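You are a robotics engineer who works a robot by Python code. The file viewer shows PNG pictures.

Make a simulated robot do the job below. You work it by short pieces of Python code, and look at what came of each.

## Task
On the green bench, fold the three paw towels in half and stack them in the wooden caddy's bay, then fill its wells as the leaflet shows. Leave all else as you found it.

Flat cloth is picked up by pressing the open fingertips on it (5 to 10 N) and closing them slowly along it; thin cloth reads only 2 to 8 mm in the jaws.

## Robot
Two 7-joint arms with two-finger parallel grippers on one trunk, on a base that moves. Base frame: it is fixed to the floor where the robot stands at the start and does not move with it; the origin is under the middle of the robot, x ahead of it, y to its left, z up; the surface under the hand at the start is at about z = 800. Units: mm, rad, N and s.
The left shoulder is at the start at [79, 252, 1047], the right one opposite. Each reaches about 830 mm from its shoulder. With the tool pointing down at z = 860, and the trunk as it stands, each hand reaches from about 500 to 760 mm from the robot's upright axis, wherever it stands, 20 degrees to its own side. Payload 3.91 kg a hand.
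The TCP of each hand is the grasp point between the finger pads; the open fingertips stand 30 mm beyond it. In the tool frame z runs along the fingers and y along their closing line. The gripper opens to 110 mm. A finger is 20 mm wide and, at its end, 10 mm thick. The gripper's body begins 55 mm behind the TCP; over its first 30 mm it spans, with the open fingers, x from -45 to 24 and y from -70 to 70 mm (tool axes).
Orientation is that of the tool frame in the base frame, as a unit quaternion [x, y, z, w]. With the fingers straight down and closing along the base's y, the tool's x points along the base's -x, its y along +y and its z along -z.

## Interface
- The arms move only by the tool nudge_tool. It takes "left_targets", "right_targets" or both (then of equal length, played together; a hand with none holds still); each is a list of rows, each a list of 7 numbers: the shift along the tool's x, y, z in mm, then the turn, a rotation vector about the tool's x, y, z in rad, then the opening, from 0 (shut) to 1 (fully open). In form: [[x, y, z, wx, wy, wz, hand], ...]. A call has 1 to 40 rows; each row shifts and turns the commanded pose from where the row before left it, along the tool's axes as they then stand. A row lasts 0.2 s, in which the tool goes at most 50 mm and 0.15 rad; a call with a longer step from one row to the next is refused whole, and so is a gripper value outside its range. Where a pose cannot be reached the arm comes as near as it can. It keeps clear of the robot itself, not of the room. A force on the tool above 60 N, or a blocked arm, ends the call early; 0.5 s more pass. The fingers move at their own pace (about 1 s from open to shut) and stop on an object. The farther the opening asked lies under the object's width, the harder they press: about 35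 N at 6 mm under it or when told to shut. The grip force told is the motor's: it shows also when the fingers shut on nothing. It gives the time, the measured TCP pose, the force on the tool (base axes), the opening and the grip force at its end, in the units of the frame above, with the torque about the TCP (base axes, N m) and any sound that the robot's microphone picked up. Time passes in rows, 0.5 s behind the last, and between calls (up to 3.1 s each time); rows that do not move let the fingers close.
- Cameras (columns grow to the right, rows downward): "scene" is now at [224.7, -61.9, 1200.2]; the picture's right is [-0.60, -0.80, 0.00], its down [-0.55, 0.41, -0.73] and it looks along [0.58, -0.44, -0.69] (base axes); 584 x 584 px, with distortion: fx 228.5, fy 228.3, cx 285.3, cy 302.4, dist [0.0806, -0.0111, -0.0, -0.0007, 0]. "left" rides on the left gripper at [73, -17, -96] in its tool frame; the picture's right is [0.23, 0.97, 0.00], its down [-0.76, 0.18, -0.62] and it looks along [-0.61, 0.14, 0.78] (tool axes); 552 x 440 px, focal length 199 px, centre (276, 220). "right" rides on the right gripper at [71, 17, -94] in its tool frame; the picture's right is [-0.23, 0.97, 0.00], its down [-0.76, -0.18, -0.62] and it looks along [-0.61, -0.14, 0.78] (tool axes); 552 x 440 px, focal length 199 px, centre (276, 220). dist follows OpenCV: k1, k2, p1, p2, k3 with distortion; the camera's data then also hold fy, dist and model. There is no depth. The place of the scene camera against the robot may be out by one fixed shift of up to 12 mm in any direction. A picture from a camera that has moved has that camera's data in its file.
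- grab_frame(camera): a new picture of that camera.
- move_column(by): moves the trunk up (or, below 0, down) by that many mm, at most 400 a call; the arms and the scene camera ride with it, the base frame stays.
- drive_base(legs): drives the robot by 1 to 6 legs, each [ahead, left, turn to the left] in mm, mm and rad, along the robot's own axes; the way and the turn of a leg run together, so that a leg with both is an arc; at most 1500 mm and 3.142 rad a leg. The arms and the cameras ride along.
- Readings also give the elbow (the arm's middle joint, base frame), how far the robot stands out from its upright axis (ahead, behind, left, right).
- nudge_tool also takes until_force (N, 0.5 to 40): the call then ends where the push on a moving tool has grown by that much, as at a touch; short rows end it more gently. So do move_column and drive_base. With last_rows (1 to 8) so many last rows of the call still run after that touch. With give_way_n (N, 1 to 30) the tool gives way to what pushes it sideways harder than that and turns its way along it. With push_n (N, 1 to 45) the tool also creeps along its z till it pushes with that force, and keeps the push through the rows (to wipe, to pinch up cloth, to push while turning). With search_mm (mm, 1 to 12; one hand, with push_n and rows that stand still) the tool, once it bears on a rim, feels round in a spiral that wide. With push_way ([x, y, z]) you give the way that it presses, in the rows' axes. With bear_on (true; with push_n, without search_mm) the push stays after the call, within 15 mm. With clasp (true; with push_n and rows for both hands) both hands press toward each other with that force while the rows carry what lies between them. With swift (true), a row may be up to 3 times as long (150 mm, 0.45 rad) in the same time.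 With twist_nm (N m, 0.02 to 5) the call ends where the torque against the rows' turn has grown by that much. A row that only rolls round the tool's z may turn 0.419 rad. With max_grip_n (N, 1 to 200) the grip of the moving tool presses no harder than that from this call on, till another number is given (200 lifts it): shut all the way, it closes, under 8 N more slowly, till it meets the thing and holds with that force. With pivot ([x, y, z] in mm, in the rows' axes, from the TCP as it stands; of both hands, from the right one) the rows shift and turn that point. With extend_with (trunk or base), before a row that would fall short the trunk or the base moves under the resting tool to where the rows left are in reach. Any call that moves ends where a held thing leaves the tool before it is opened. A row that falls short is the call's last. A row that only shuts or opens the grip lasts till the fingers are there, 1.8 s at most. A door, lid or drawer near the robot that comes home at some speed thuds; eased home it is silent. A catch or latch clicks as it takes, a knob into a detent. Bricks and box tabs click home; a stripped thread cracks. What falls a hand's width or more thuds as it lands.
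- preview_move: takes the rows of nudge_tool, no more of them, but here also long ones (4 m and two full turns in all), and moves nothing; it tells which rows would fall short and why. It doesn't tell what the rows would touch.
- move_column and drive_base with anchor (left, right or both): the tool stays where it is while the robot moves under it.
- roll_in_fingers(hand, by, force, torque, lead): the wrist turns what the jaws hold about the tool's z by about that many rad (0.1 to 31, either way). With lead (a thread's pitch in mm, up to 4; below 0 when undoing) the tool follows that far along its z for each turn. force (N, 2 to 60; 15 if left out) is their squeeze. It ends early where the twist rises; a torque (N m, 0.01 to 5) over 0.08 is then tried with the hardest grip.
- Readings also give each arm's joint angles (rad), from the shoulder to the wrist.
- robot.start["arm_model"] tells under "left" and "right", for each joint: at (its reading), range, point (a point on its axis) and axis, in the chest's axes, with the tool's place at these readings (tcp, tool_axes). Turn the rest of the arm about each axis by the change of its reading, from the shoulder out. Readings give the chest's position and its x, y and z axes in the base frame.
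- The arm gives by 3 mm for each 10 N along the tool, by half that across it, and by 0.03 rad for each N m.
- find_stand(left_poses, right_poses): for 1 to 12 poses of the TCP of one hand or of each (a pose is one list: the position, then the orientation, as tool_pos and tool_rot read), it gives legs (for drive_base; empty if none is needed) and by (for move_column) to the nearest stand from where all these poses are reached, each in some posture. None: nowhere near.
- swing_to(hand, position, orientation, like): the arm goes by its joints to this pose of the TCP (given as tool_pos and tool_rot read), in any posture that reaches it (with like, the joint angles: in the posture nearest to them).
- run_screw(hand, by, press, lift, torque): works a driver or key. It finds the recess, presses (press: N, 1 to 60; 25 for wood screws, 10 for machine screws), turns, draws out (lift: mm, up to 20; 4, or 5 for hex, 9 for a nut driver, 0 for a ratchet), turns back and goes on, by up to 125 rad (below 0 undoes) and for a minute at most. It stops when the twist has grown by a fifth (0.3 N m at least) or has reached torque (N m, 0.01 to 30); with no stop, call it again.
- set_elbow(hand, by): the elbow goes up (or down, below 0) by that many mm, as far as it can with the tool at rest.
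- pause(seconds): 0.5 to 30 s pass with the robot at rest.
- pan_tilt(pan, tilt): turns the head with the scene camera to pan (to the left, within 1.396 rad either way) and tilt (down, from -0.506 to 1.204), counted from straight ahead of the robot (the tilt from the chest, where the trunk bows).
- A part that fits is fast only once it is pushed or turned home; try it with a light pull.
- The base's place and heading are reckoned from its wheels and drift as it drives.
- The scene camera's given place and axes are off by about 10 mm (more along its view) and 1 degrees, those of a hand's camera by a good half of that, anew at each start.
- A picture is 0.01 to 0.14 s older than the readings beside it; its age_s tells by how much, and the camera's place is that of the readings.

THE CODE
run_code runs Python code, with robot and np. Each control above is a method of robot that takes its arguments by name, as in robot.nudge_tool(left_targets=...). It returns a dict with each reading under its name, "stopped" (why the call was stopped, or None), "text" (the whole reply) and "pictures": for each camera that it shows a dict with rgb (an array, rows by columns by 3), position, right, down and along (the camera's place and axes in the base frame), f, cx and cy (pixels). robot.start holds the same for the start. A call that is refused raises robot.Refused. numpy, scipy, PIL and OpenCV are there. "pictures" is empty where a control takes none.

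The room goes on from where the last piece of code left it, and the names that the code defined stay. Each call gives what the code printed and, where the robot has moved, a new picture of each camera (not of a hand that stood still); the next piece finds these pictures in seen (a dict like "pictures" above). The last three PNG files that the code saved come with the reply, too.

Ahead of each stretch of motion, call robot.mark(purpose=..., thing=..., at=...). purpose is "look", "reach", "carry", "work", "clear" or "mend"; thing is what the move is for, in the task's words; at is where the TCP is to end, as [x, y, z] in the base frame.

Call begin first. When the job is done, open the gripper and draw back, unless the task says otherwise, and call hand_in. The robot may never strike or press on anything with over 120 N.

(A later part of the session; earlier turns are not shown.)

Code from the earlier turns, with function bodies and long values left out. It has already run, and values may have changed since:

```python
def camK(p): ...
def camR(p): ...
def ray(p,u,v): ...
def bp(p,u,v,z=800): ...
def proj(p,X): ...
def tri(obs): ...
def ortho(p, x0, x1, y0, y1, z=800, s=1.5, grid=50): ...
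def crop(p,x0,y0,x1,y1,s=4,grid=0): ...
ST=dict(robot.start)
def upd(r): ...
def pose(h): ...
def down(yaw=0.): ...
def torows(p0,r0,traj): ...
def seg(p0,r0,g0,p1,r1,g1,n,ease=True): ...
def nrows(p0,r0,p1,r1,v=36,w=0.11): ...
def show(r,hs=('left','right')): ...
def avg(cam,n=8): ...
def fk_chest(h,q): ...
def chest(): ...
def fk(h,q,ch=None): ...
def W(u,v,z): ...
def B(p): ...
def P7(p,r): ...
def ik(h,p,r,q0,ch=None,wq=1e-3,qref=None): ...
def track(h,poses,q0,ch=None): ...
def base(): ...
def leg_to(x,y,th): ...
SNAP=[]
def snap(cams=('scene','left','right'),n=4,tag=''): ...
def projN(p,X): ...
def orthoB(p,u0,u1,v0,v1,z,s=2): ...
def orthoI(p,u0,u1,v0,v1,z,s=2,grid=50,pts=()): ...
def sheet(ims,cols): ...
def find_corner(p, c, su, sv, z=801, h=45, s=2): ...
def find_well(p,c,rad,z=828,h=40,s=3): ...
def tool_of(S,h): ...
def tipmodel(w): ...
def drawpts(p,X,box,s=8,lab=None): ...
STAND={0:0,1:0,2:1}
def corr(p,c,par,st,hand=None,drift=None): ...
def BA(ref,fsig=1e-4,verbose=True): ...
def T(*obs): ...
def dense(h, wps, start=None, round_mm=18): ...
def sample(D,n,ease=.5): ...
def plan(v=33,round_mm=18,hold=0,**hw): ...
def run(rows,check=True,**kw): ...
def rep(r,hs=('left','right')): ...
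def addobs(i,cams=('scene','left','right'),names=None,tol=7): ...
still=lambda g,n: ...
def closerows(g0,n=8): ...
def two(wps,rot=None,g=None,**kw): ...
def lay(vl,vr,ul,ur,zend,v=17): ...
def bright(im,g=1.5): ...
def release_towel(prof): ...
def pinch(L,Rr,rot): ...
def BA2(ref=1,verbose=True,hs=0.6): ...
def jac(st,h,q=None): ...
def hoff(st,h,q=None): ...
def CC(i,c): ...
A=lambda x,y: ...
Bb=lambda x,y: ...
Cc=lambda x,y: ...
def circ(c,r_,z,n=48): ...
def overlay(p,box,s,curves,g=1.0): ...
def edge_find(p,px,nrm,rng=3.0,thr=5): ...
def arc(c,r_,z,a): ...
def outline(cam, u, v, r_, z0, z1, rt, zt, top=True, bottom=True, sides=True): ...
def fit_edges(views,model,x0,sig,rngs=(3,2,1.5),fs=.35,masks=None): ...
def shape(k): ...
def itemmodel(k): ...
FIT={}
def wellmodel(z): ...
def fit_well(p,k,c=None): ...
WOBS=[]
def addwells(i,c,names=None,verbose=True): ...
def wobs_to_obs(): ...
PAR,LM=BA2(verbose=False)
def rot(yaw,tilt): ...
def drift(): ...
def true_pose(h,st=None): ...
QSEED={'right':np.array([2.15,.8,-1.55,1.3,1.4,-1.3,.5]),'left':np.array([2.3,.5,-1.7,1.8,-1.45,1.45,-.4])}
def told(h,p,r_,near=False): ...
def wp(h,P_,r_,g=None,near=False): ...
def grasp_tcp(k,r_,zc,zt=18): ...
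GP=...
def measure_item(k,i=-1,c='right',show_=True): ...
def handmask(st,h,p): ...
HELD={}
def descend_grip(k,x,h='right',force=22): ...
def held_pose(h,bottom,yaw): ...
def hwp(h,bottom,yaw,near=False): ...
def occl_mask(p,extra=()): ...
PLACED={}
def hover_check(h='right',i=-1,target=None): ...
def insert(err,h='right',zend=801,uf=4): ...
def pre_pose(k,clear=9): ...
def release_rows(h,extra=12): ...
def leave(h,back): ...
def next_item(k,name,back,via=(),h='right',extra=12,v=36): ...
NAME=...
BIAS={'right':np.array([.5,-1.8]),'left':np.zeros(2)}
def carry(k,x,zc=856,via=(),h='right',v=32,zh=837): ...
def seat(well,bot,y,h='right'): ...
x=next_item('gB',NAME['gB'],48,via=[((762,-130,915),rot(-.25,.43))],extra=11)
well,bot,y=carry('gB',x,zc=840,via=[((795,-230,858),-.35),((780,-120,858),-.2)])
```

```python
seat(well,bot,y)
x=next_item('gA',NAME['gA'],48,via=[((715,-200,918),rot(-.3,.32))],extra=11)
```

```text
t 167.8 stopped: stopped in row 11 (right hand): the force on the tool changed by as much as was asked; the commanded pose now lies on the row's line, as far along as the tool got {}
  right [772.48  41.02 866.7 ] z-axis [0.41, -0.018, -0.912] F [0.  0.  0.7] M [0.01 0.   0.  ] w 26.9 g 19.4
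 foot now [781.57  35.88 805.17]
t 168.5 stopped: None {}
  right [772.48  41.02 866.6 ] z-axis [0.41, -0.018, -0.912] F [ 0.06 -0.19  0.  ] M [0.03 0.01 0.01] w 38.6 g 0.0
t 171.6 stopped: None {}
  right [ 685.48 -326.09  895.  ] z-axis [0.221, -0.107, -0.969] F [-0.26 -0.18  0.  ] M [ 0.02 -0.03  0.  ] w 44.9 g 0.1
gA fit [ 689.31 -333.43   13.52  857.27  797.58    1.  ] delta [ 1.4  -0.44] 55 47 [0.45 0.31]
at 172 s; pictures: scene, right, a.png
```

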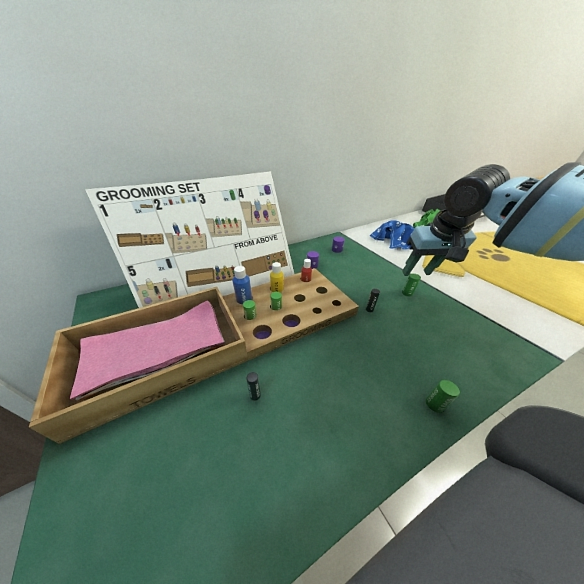

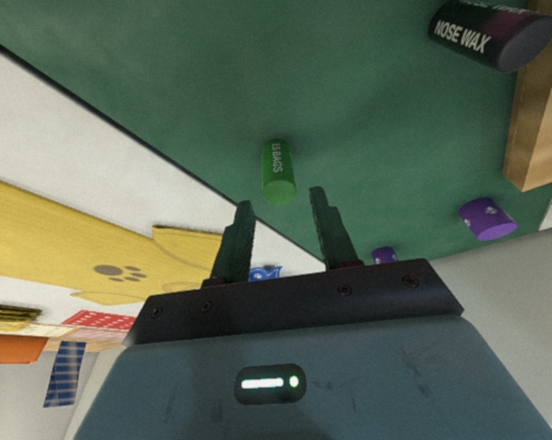

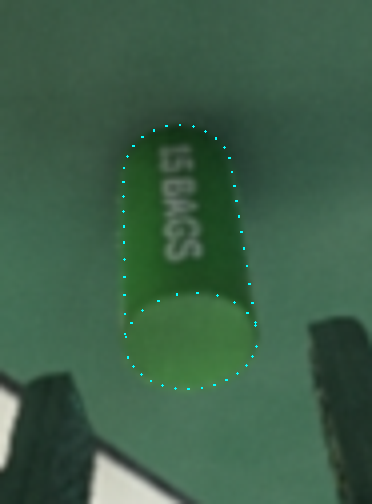

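```python
r=descend_grip('gA',x); assert 24<ST['right_width']<31
well,bot,y=carry('gA',x,zc=842,via=[((755,-210,860),-.3)])
```

```text
t 173.4 stopped: None {}
  right [ 686.48 -326.62  860.3 ] z-axis [0.223, -0.107, -0.969] F [-0.38 -0.12  0.  ] M [ 0.01 -0.05  0.01] w 26.9 g 20.4
 bottom in tool [12.35 -0.07 63.95]
t 176.2 stopped: None {}
  right [777.67 -28.87 899.3 ] z-axis [0.244, -0.023, -0.97] F [-0.22  0.04 -0.2 ] M [-0.01 -0.01  0.  ] w 26.9 g 20.5
 wells offset [-0.05 -1.43  1.38] yaw -3.1 154 149 [0.04 0.04 0.07]
 item foot offset [ 0.39 -0.35 -0.26] lean [0.003, -0.0] 17 17 [0.21 0.13]
 foot [782.9  -33.8  836.88] well [782.84 -33.76 828.21] err kin [-0.07  0.04] err seen [-0.45  0.39]
at 176 s; pictures: scene, right, a.png
```

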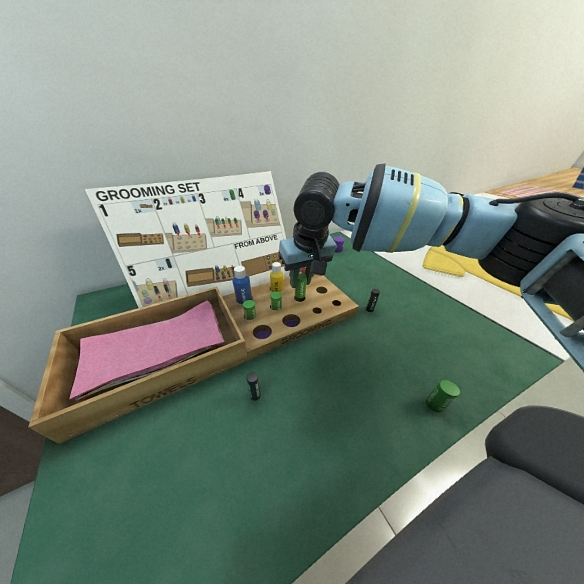

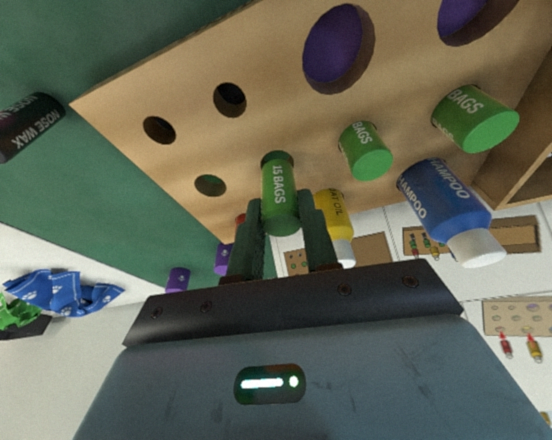

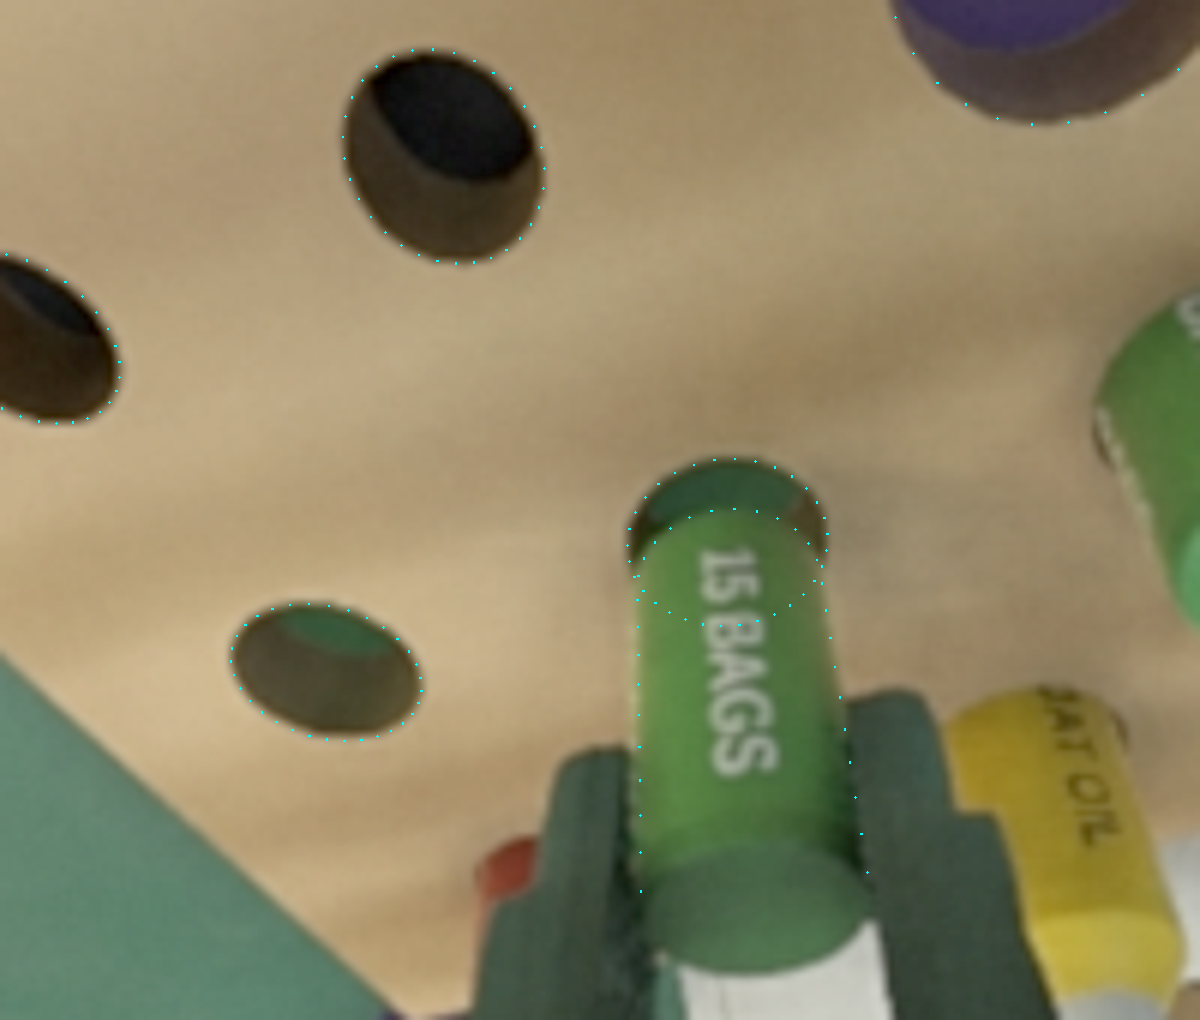

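```python
seat(well,bot,y)
for yaw,tilt in((-.4,-.25),(-.4,-.33)):
    GP['gD'].update(yaw=yaw,tilt=tilt); tg,rg,dz=pre_pose('gD'); p1,r1=leave('right',48)
    rows=plan(v=36,round_mm=16,right=[wp('right',p1,r1),wp('right',(600,-90,915),rot(-.25,-.1)),wp('right',tg+[0,0,dz+16],rg),wp('right',tg,rg)])
    print(yaw,tilt,tg,robot.preview_move(**rows)['text'],ik('right',W(*tg),rg,QSEED['right'],wq=.01))
```

```text
t 179.0 stopped: stopped in row 11 (right hand): the force on the tool changed by as much as was asked; the commanded pose now lies on the row's line, as far along as the tool got {}
  right [777.03 -28.86 867.9 ] z-axis [0.244, -0.021, -0.97] F [-0.2  -0.38  0.5 ] M [ 0.06 -0.02  0.02] w 26.9 g 20.2
 foot now [782.45 -33.86 805.41]
-0.4 -0.25 [ 447.1  -117.93  862.44] every row is in reach (array([ 2.13,  1.61, -1.55,  2.43,  1.81, -1.65,  1.24]), np.float64(0.006928760072647077), np.float64(2.6615936946852628e-05))
-0.4 -0.33 [ 448.37 -118.46  862.03] every row is in reach (array([ 2.13,  1.58, -1.57,  2.37,  1.87, -1.68,  1.21]), np.float64(0.006790524251784042), np.float64(2.4246943247962865e-05))
at 179 s; pictures: scene, right
```

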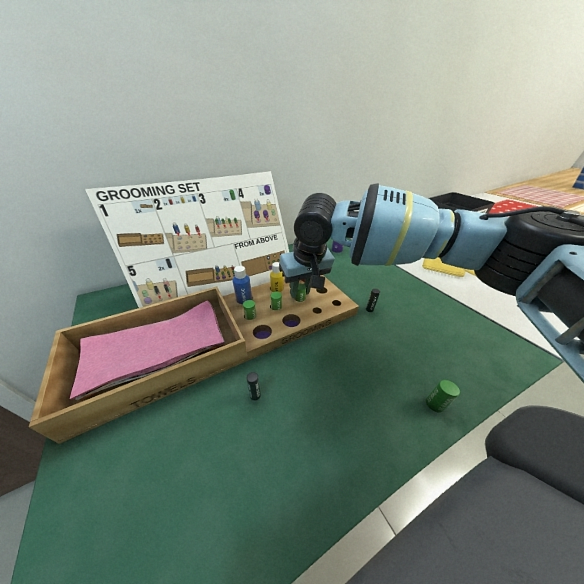

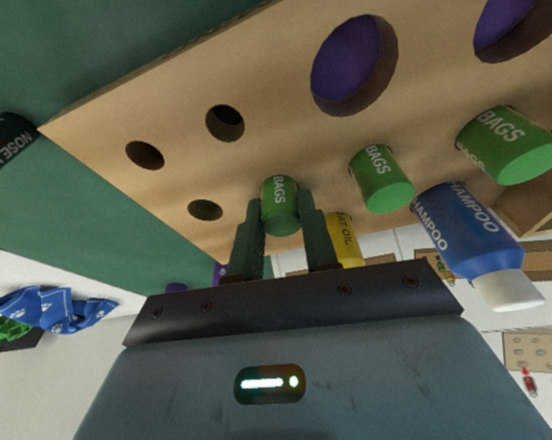

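```python
GP['gD'].update(yaw=-.35,tilt=-.27)
x=next_item('gD',NAME['gD'],48,via=[((600,-90,915),rot(-.25,-.1))],extra=11); print(ST['right_joint angles'])
```

```text
t 179.5 stopped: None {}
  right [777.   -28.76 867.8 ] z-axis [0.244, -0.021, -0.97] F [-0.35 -0.21  0.  ] M [ 0.02 -0.04  0.01] w 39.0 g 0.1
t 182.2 stopped: None {}
  right [ 446.21 -114.66  893.6 ] z-axis [-0.254, 0.087, -0.963] F [-0.16 -0.15  0.2 ] M [ 0.02 -0.02 -0.01] w 44.9 g 0.1
gD fit [ 442.28 -116.51   13.94  854.96  799.46    1.  ] delta [-0.71 -0.32] 43 25 [0.2  0.18]
[2.122, 1.576, -1.431, 2.419, 1.913, -1.747, 1.223]
at 182 s; pictures: scene, right, a.png
```

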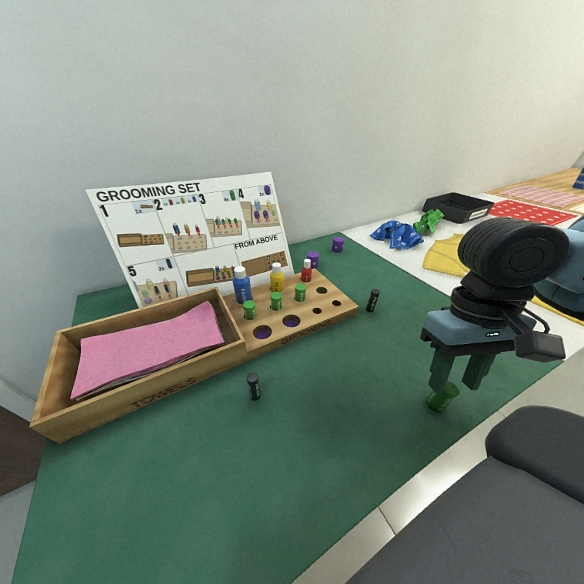

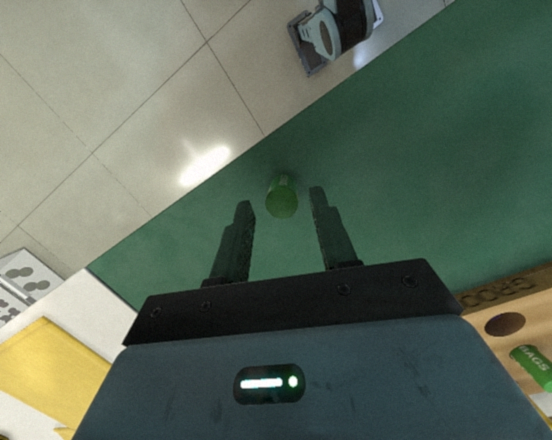

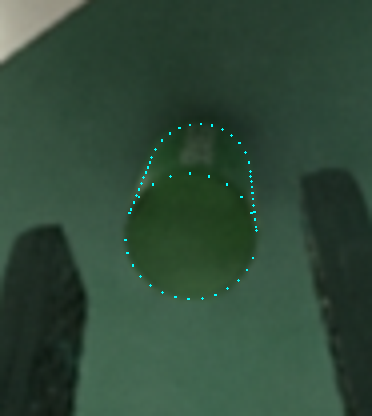

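```python
r=descend_grip('gD',x); assert 24<ST['right_width']<31
well,bot,y=carry('gD',x,zc=835,via=[((620,-108,858),-.2)])
```

```text
t 184.2 stopped: None {}
  right [ 445.04 -114.92  861.  ] z-axis [-0.256, 0.089, -0.963] F [-0.29 -0.09  0.1 ] M [ 0.01 -0.04  0.  ] w 26.9 g 20.3
 bottom in tool [-12.53   0.35  63.69]
t 187.3 stopped: None {}
  right [ 789.15 -101.53  900.7 ] z-axis [-0.263, 0.021, -0.965] F [-0.1  -0.03 -0.4 ] M [0. 0. 0.] w 26.9 g 20.3
 wells offset [-0.79 -1.54  1.49] yaw -1.5 73 73 [0.08 0.09 0.15]
 item foot offset [ 0.19  1.03 -0.39] lean [0.002, 0.008] 16 10 [0.5  0.25]
 foot [ 784.66 -105.08  838.38] well [ 783.03 -104.06  828.33] err kin [-1.63  1.02] err seen [-1.82 -0.  ]
at 187 s; pictures: scene, right, a.png
```

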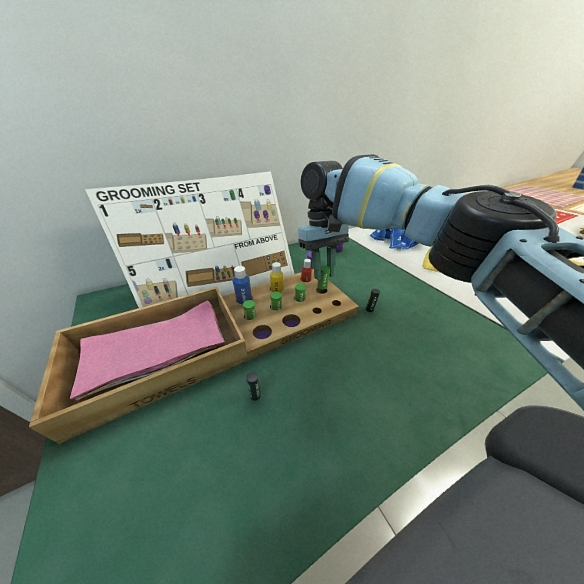

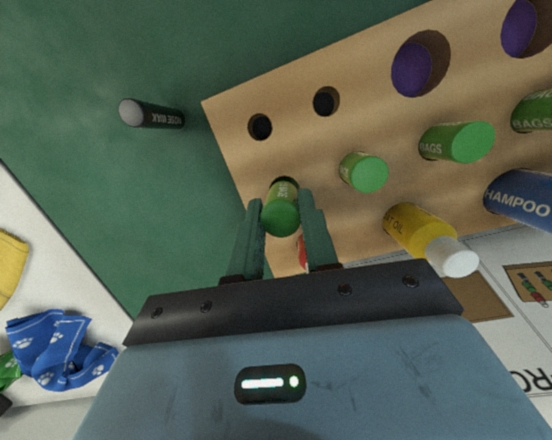

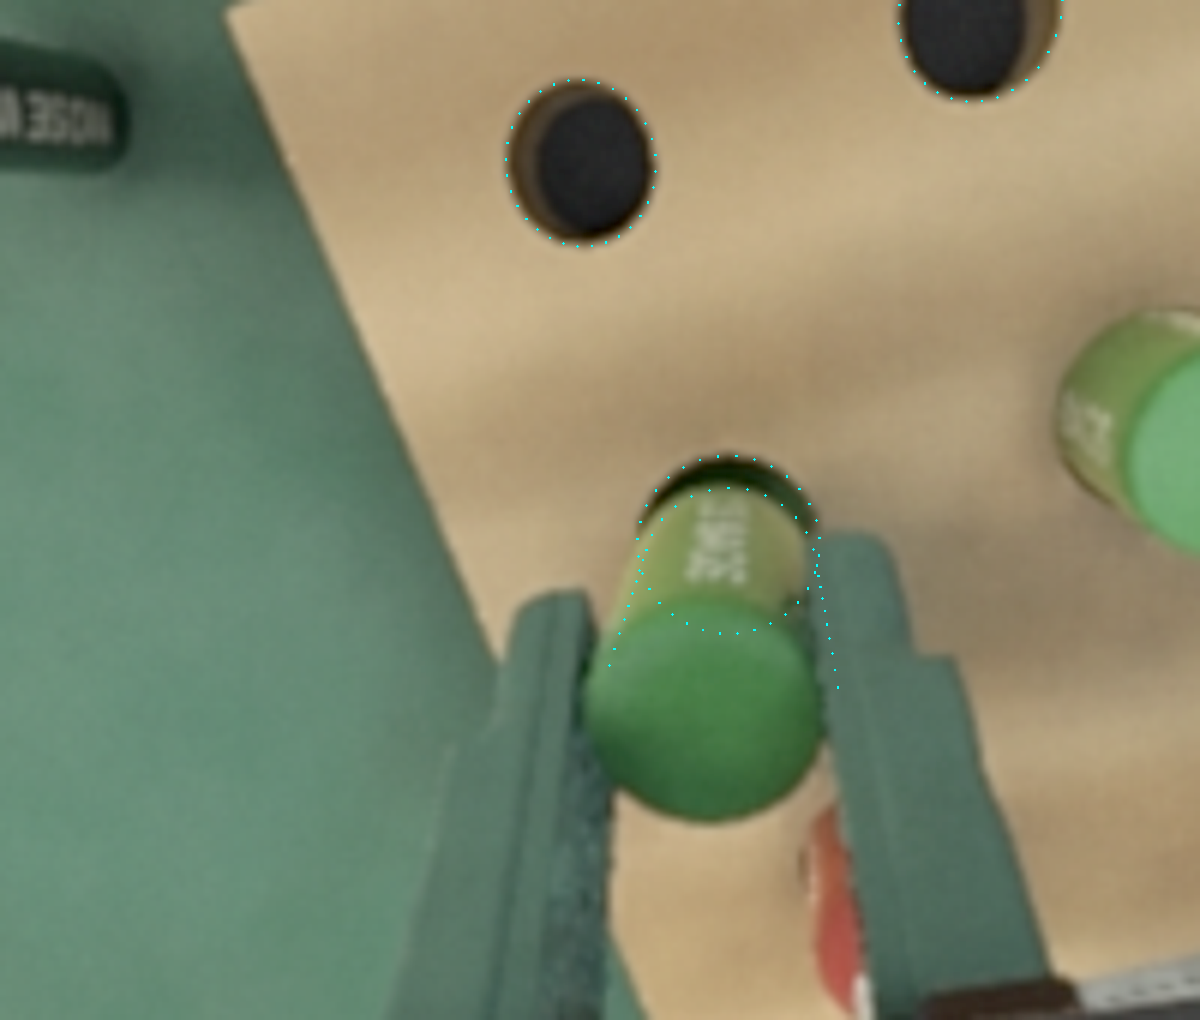

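```python
b=insert([-2.0,1.2]); assert b[2]<809
print('chest lower corner',T((7,'right',515,185),(7,'left',490,193)),'base then',B([*SNAP[7]['st']['robot x, y, heading'][:2],0]))
```

```text
t 190.1 stopped: stopped in row 11 (right hand): the force on the tool changed by as much as was asked; the commanded pose now lies on the row's line, as far along as the tool got {}
  right [ 786.46 -100.26  868.  ] z-axis [-0.263, 0.023, -0.964] F [-0.16 -0.15  0.4 ] M [ 0.02 -0.06  0.  ] w 26.9 g 20.3
 foot now [ 782.14 -103.86  805.69]
chest lower corner (array([ 66.6 , 180.36, 720.66]), array([5.63, 5.63])) base then [102.56  44.08   0.  ]
at 190 s; pictures: scene, right
```

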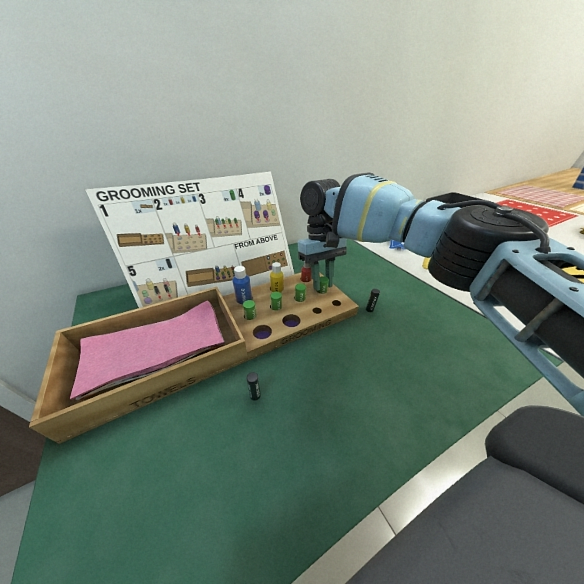

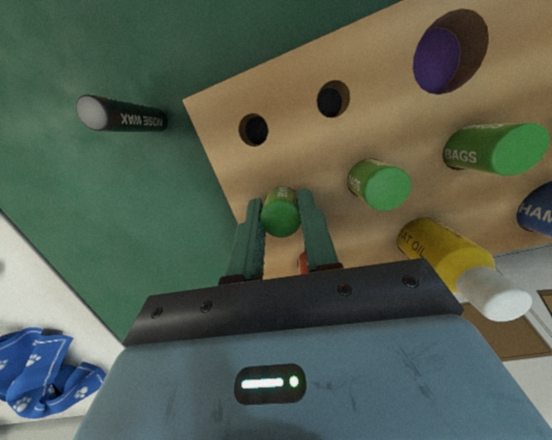

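```python
PLACED['g4']='gD'
GP.update({'pB':dict(yaw=-.15,tilt=.47,zc=834,zt=24,g=.52,well='p2',pyaw=.15),'pA':dict(yaw=.02,tilt=.3,zc=834.6,zt=22,g=.52,well='p1',pyaw=.08),
 'kB':dict(yaw=.45,tilt=.1,zc=848,g=.34,well='k1',pyaw=.1),'kA':dict(yaw=0,tilt=.15,zc=848,g=.34,well='k2',pyaw=0)})
p1,r1=leave('right',0); robot.mark(purpose='clear',thing='green bag roll',at=list(W(830,-135,945)))
run({'right_targets':release_rows('right',11)},check=False)
r=run(plan(v=32,round_mm=14,right=[wp('right',p1+[3,0,48],r1,None,True),wp('right',(830,-135,945),rot(-.12,.15),.52)]))
robot.mark(purpose='reach',thing='purple tub',at=list(W(985,-312,855)))
t=W(215,60,0); r=upd(robot.drive_base(legs=[leg_to(t[0],t[1],-0.295)])); rep(r); print(B([*base()[:2],0]),base()[2])
CUR=5; PAR[('d',5)]=PAR[('d',4)].copy()
S=snap(('right','scene'),tag='stand 5'); STAND[len(SNAP)-1]=CUR
```

```text
t 190.9 stopped: None {}
  right [ 786.39 -100.39  868.  ] z-axis [-0.263, 0.023, -0.964] F [-0.29 -0.09  0.2 ] M [ 0.01 -0.05  0.  ] w 39.0 g 0.0
t 192.5 stopped: None {}
  right [ 830.59 -130.58  943.3 ] z-axis [0.144, -0.016, -0.989] F [-0.19 -0.06  0.  ] M [ 0.01 -0.02  0.  ] w 57.3 g 0.0
t 195.1 stopped: None {}
  left [623.81 432.99 999.1 ] z-axis [-0.006, -0.008, -1.0] F [ 0.44 -0.07  0.  ] M [ 0.    0.06 -0.01] w 44.1 g 0.0
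  right [ 881.91 -318.5   942.3 ] z-axis [0.142, -0.017, -0.99] F [0. 0. 0.] M [-0.01  0.01  0.01] w 57.3 g 0.1
[214.24  58.63   0.  ] -0.299
at 195 s; pictures: scene, right, left
```

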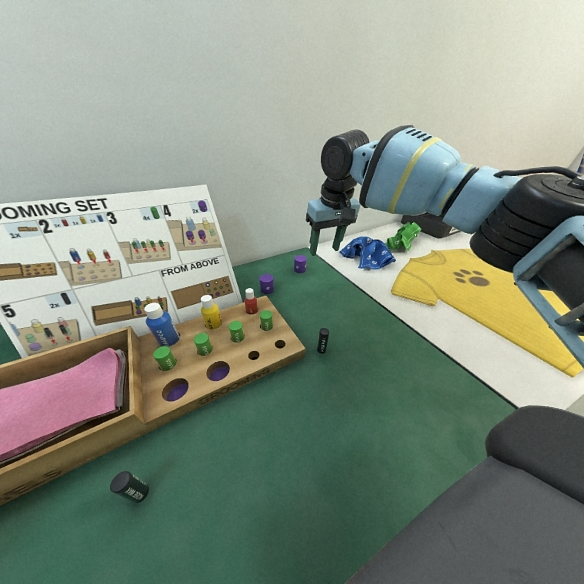

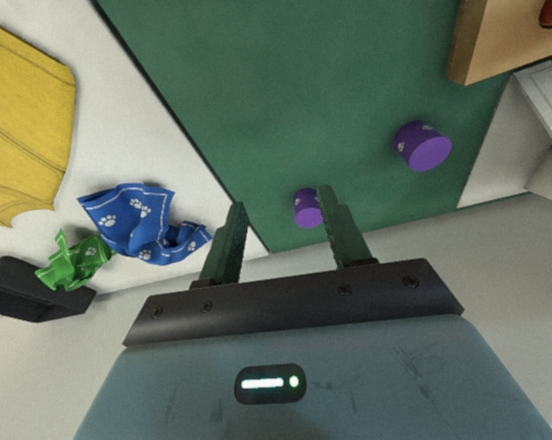

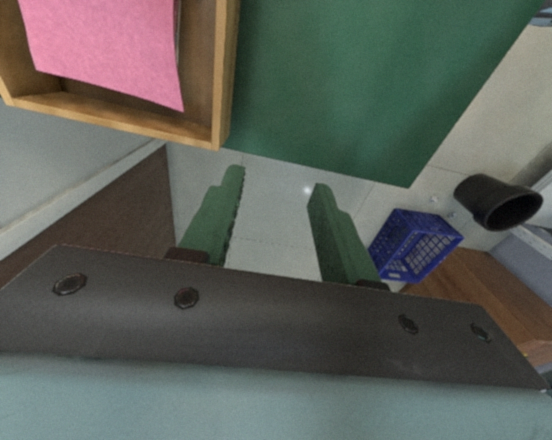

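```python
addwells(-1,'scene',['p1','p2','k1','k2']); WOBS.clear()
ps=CC(-1,'scene')
for k in('pA','pB','kA','kB'):
    xx,inf=fit_edges([ps],itemmodel(k),FIT[k],[4,4,.3,1,1,.3],rngs=(4,2,1.5)); print(k,'scene',xx[:2]-FIT[k][:2],inf['n'],inf['inl'])
for k in('pA','pB'): measure_item(k,show_=False)
k='pB'; G=GP[k]; tg,rg,dz=pre_pose(k)
r=run(plan(v=30,round_mm=16,right=[wp('right',tg+[-8,0,dz+20],rg,G['g']),wp('right',tg+[0,0,dz],rg,G['g'])]))
S=snap(('right',),tag='pre pB'); STAND[len(SNAP)-1]=CUR; x=measure_item(k); print(ST['right_joint angles'])
```

```text
41 scene [('p1', [-0.2, 0.3], np.float64(21.4), 32), ('p2', [-0.3, 0.1], np.float64(21.4), 32), ('k1', [-0.3, 0.2], np.float64(11.2), 32), ('k2', [-0.4, -0.1], np.float64(11.2), 32)]
pA scene [-0.54  0.18] 52 50
pB scene [-0.18 -0.21] 55 49
kA scene [-0.49 -0.11] 56 53
kB scene [-0.55  0.35] 56 46
pA fit [ 940.58 -172.08   19.81  841.56  797.49    1.  ] delta [0.01 0.2 ] 55 48 [0.5 0.4]
pB fit [ 989.01 -313.37   19.99  840.97  797.52    1.  ] delta [-0.05 -0.87] 33 31 [0.67 0.24]
t 196.5 stopped: None {}
  right [ 978.45 -305.39  879.1 ] z-axis [0.445, -0.067, -0.893] F [-0.13  0.07  0.2 ] M [0. 0. 0.] w 57.3 g 0.1
pB fit [ 991.1  -314.15   20.04  841.82  797.61    1.  ] delta [ 2.03 -1.65] 53 41 [0.72 0.22]
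[2.142, 0.562, -1.545, 0.834, 1.351, -1.159, 0.449]
at 196 s; pictures: scene, right, a.png
```

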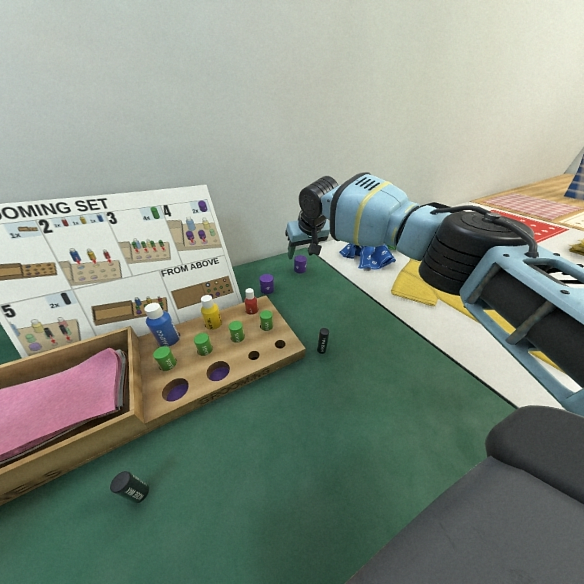

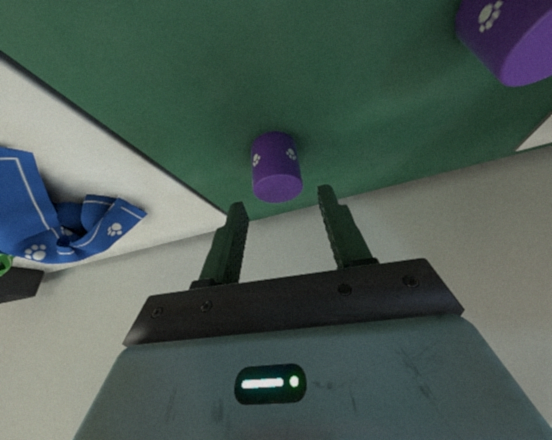

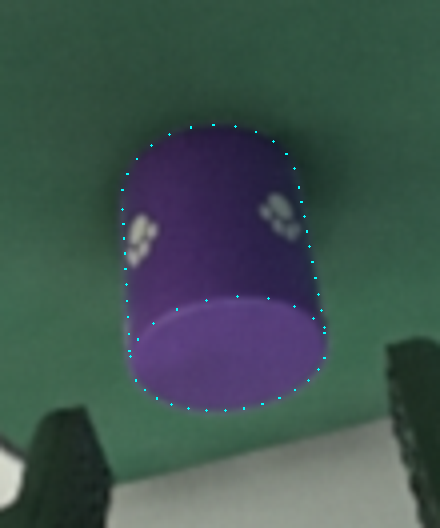

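```python
r=descend_grip('pB',x); assert 36<ST['right_width']<43
well,bot,y=carry('pB',x,zc=838,via=[((880,-250,872),-.1),((765,-165,880),0),((720,-30,876),.12)])
```

```text
t 198.2 stopped: None {}
  right [ 980.33 -306.06  853.7 ] z-axis [0.448, -0.062, -0.892] F [-0.01 -0.32  0.  ] M [-0.    0.01  0.  ] w 38.6 g 20.2
 bottom in tool [16.8  -0.88 57.18]
t 202.1 stopped: None {}
  right [704.79  26.36 890.5 ] z-axis [0.446, 0.074, -0.892] F [-0.41 -0.02 -0.4 ] M [-0.01 -0.04 -0.01] w 38.6 g 19.7
 wells offset [-0.31 -2.2   1.29] yaw 1.8 110 106 [0.1  0.06 0.08]
 item foot offset [ 0.12 -0.6   0.39] lean [-0.005, 0.002] 20 19 [0.24 0.12]
 foot [719.35  25.13 834.51] well [719.6   24.81 828.13] err kin [ 0.25 -0.32] err seen [0.12 0.28]
at 202 s; pictures: scene, right, a.png
```

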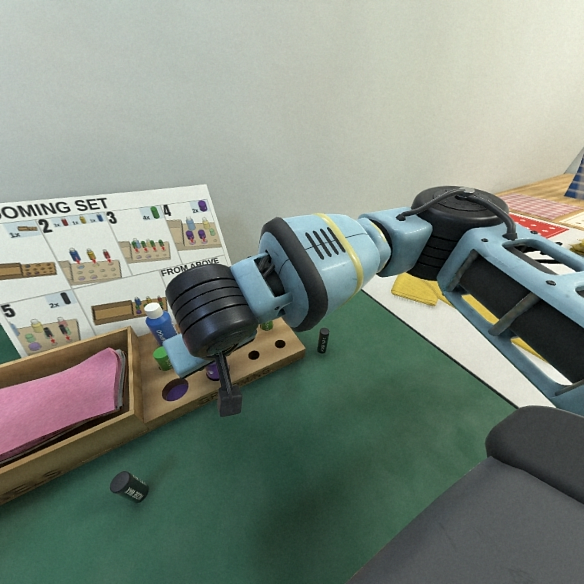

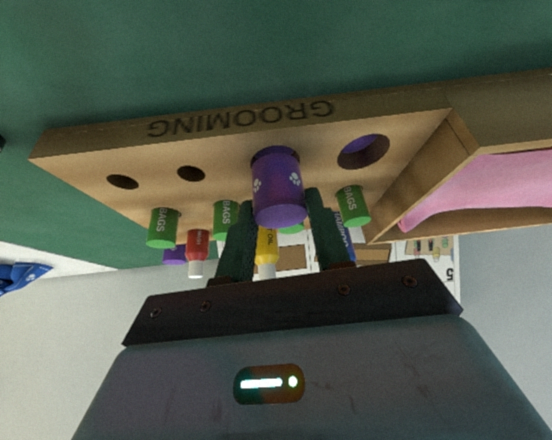

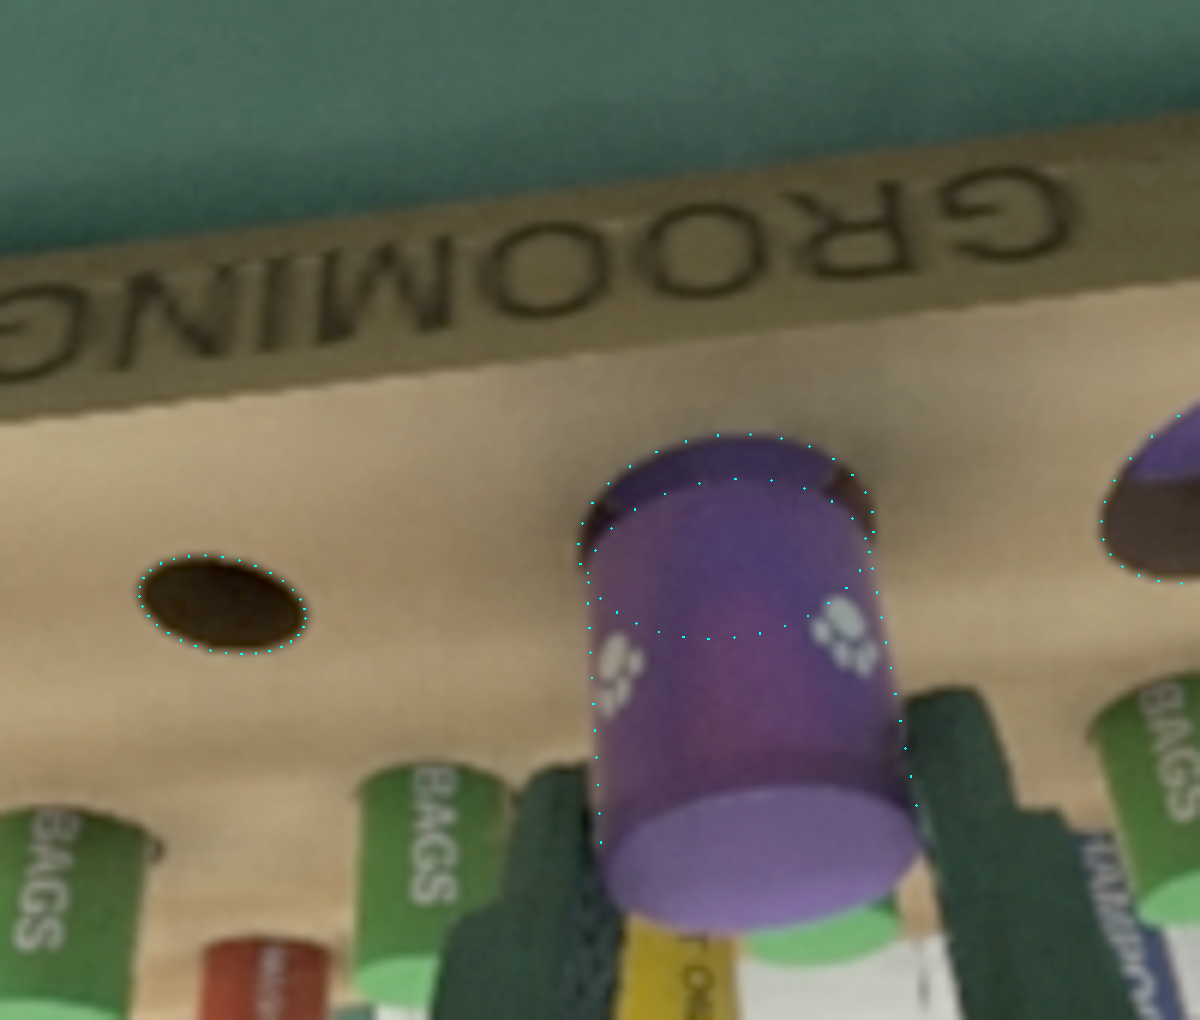

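```python
seat(well,bot,y)
x=next_item('pA',NAME['pA'],50,via=[((745,-130,925),rot(.05,.38)),((870,-180,922),rot(.02,.3))],extra=10)
```

```text
t 203.5 stopped: stopped in row 5 (right hand): the force on the tool changed by as much as was asked; the commanded pose now lies on the row's line, as far along as the tool got {}
  right [704.98  26.42 882.5 ] z-axis [0.444, 0.074, -0.893] F [-0.16 -0.15  0.4 ] M [ 0.02 -0.03  0.01] w 38.6 g 19.7
 foot now [719.47  25.12 826.43]
Traceback (most recent call last):
  File "code76", line 2, in <module>
    seat(well,bot,y)
    ~~~~^^^^^^^^^^^^
  File "code61", line 4, in seat
    assert b[2]<809,'not seated'
           ^^^^^^^^
AssertionError: not seated
at 204 s; pictures: scene, right
```

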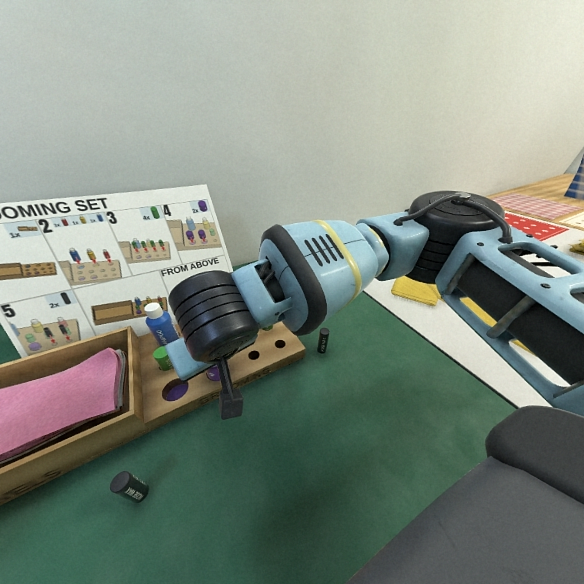

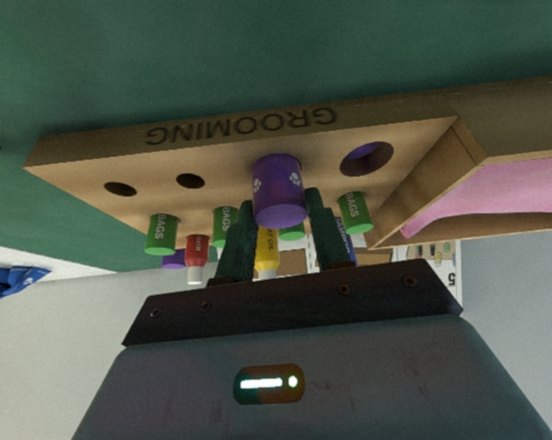

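```python
S=snap(('right',),n=8,tag='rim pB'); STAND[len(SNAP)-1]=CUR
well,bot,y=hover_check(target='p2')
bright(crop(S['right'],235,140,325,235,12),1.4).save('b.png')
```

```text
wells offset [-0.06 -1.94  1.33] yaw -0.5 96 96 [0.1  0.07 0.08]
 item foot offset [ 0.62 -0.29  0.32] lean [-0.002, 0.002] 19 14 [0.29 0.14]
 foot [719.47  25.12 826.43] well [719.84  25.07 828.16] err kin [ 0.37 -0.04] err seen [-0.24  0.25]
at 204 s; pictures: a.png, b.png
```

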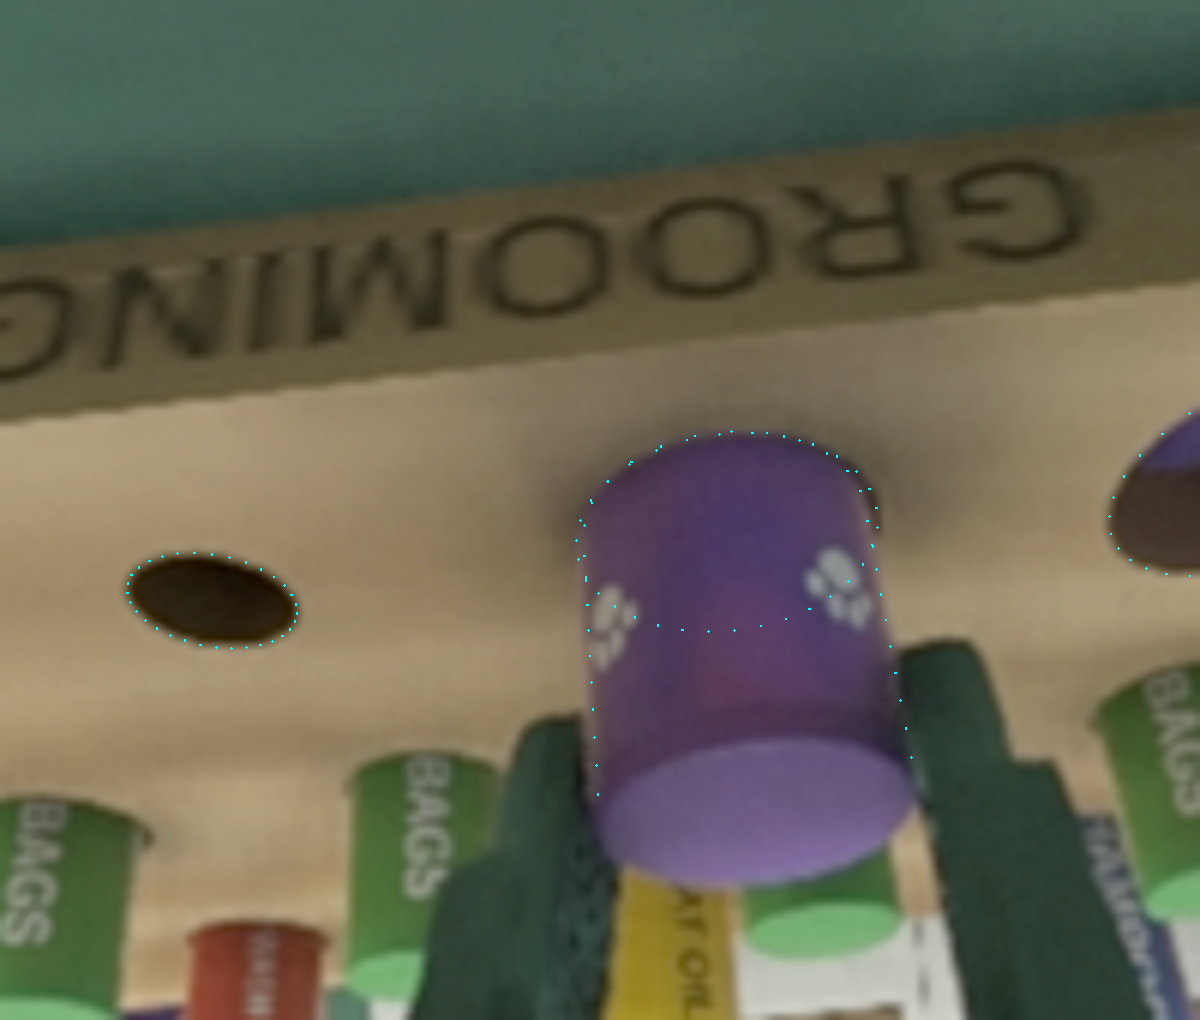

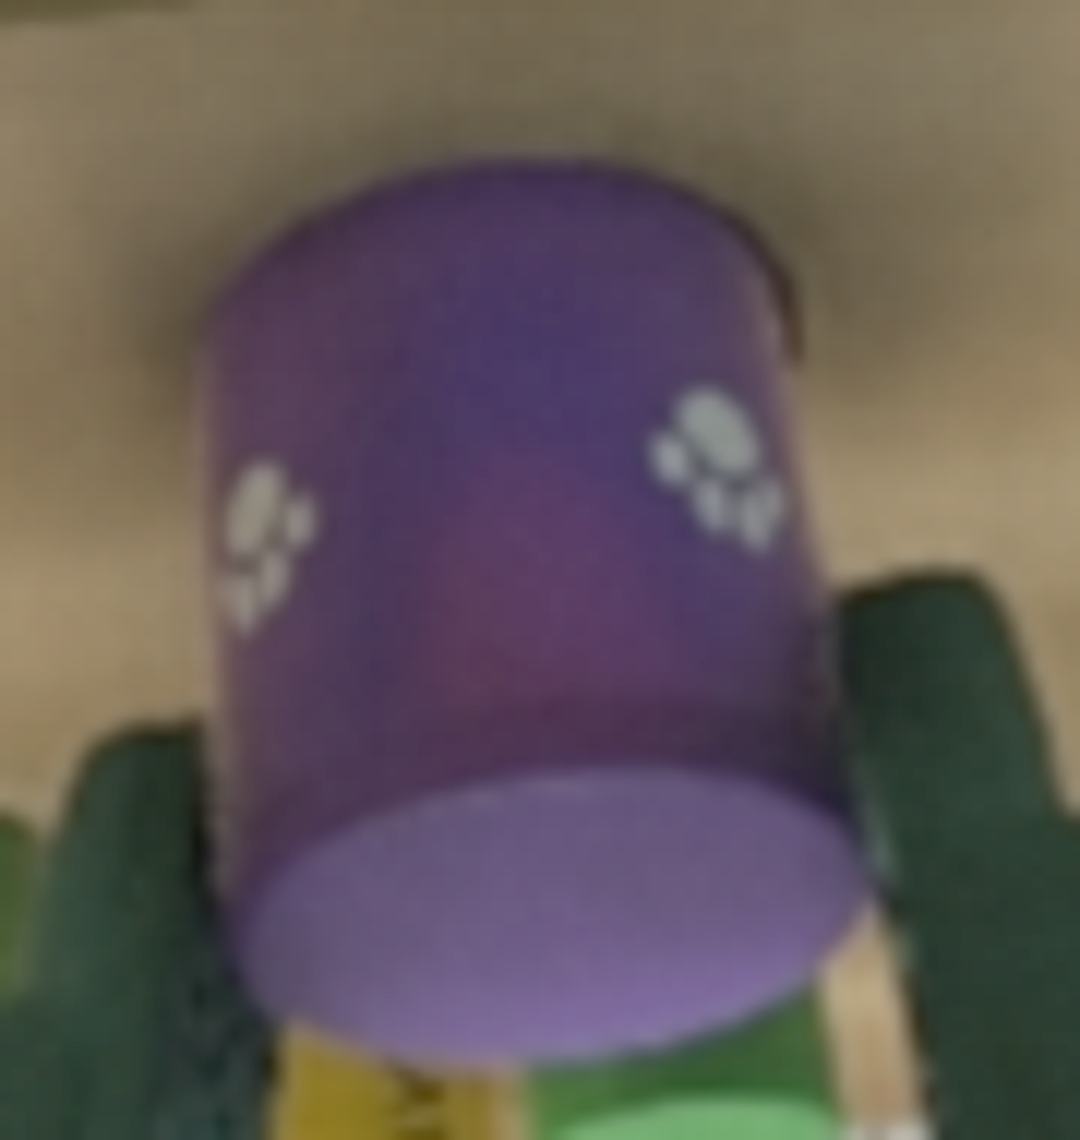

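```python
robot.mark(purpose='mend',thing='purple tub (off the rim into its well)',at=list(W(706,27,861)))
def reinsert(err,h='right',zend=801):
    H=HELD[h]; t,rr=true_pose(h); bot=B(t+rr.apply(H['b'])); p,r_=pose(h); zs=[bot[2]+1.5,bot[2]+1.5,bot[2]-1]
    while zs[-1]>zend: zs.append(zs[-1]-(3 if zs[-1]>821 else 5 if zs[-1]>814 else 3))
    run({h+'_targets':torows(p,r_,[(p+W(err[0],err[1],z-bot[2]),r_,0) for z in zs])},check=False,until_force=4)
    t,rr=true_pose(h); bot=B(t+rr.apply(H['b'])); print(' foot now',bot); return bot
b=reinsert([.9,.9])
```

```text
t 206.2 stopped: stopped in row 10 (right hand): the force on the tool changed by as much as was asked; the commanded pose now lies on the row's line, as far along as the tool got {}
  right [706.49  27.3  860.7 ] z-axis [0.444, 0.074, -0.893] F [ 0.12 -0.38  0.6 ] M [ 0.03 -0.02  0.01] w 38.6 g 20.8
 foot now [721.14  25.86 804.48]
at 206 s; pictures: scene, right
```

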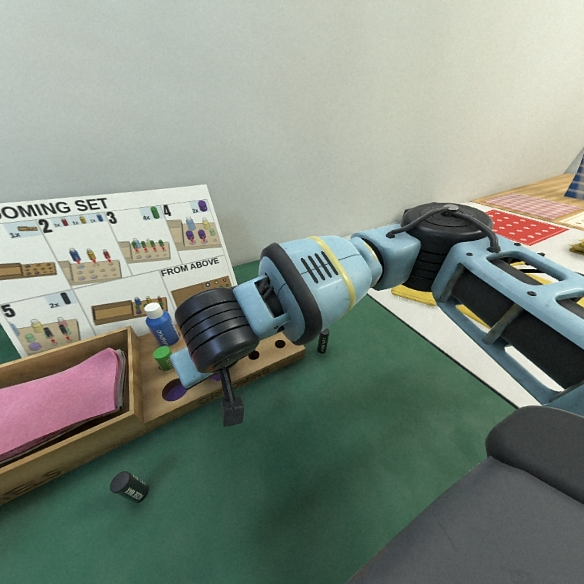

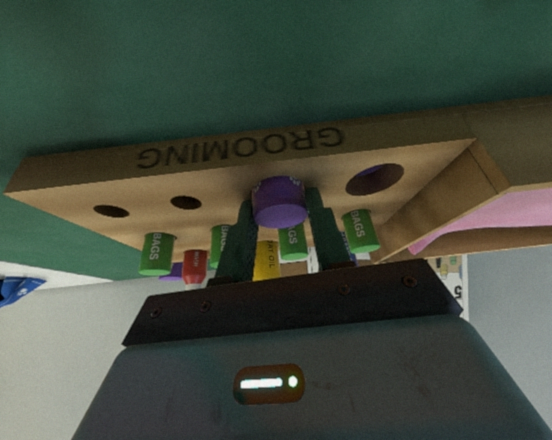

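```python
def seat(well,bot,y,h='right'):
    e=well[:2]-bot[:2]-y[:2]+[.9,.15]; b=insert(e,h)
    assert b[2]<809,'not seated'
x=next_item('pA',NAME['pA'],50,via=[((745,-130,925),rot(.05,.38)),((870,-180,922),rot(.02,.3))],extra=10)
```

```text
t 206.7 stopped: None {}
  right [706.49  27.3  860.7 ] z-axis [0.444, 0.074, -0.893] F [-0.22  0.04  0.3 ] M [-0.01 -0.01 -0.01] w 49.5 g 0.1
t 209.6 stopped: None {}
  right [ 931.43 -169.3   879.7 ] z-axis [0.299, 0.008, -0.954] F [-0.32 -0.31 -0.1 ] M [ 0.04 -0.03  0.01] w 56.6 g 0.1
pA fit [ 941.07 -173.73   20.02  841.59  798.03    1.  ] delta [ 0.51 -1.45] 55 50 [0.59 0.1 ]
at 210 s; pictures: scene, right, a.png
```

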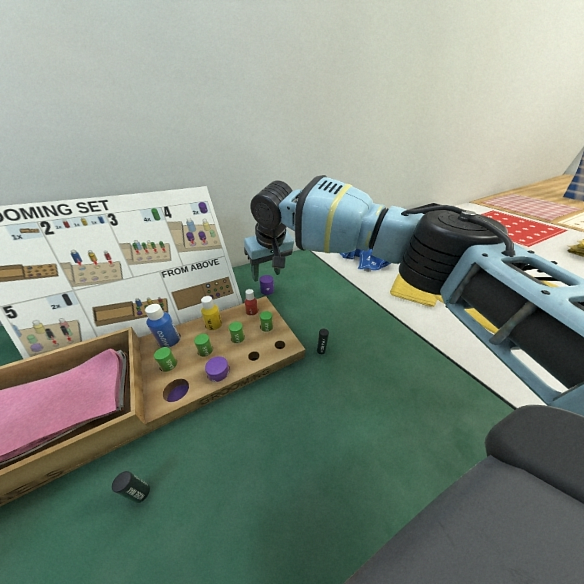

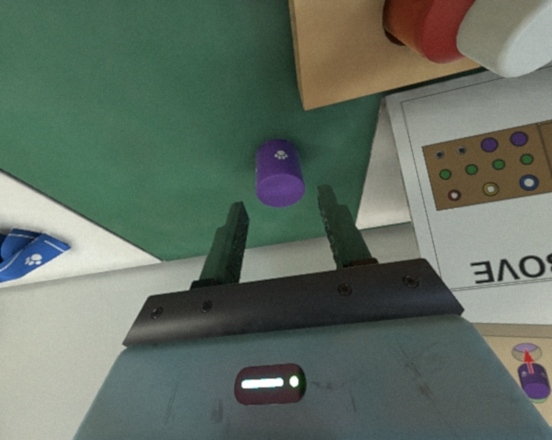

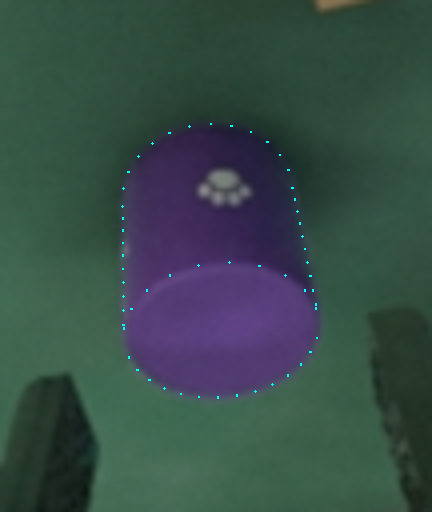

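```python
BIAS['right']=np.array([.3,-1.5])
r=descend_grip('pA',x); assert 36<ST['right_width']<43
well,bot,y=carry('pA',x,zc=862,via=[((800,-176,880),.03),((730,-100,880),.05),((719,30,872),.08)])
```

```text
t 211.3 stopped: None {}
  right [ 932.96 -167.47  853.7 ] z-axis [0.296, 0.003, -0.955] F [ 0.06 -0.19  0.2 ] M [0.01 0.01 0.  ] w 38.6 g 20.0
 bottom in tool [10.86 -0.73 57.96]
t 215.1 stopped: None {}
  right [709.06 103.25 894.1 ] z-axis [0.286, 0.03, -0.958] F [-0.19 -0.06 -0.3 ] M [ 0.   -0.01  0.  ] w 38.6 g 20.4
 wells offset [-0.08 -1.98  1.31] yaw -2.9 46 46 [0.18 0.13 0.17]
 item foot offset [ 0.37 -0.36  0.16] lean [0.008, -0.004] 20 17 [0.25 0.14]
 foot [718.91 101.17 837.92] well [718.86 100.22 828.14] err kin [-0.05 -0.95] err seen [-0.42 -0.59]
at 215 s; pictures: scene, right, a.png
```

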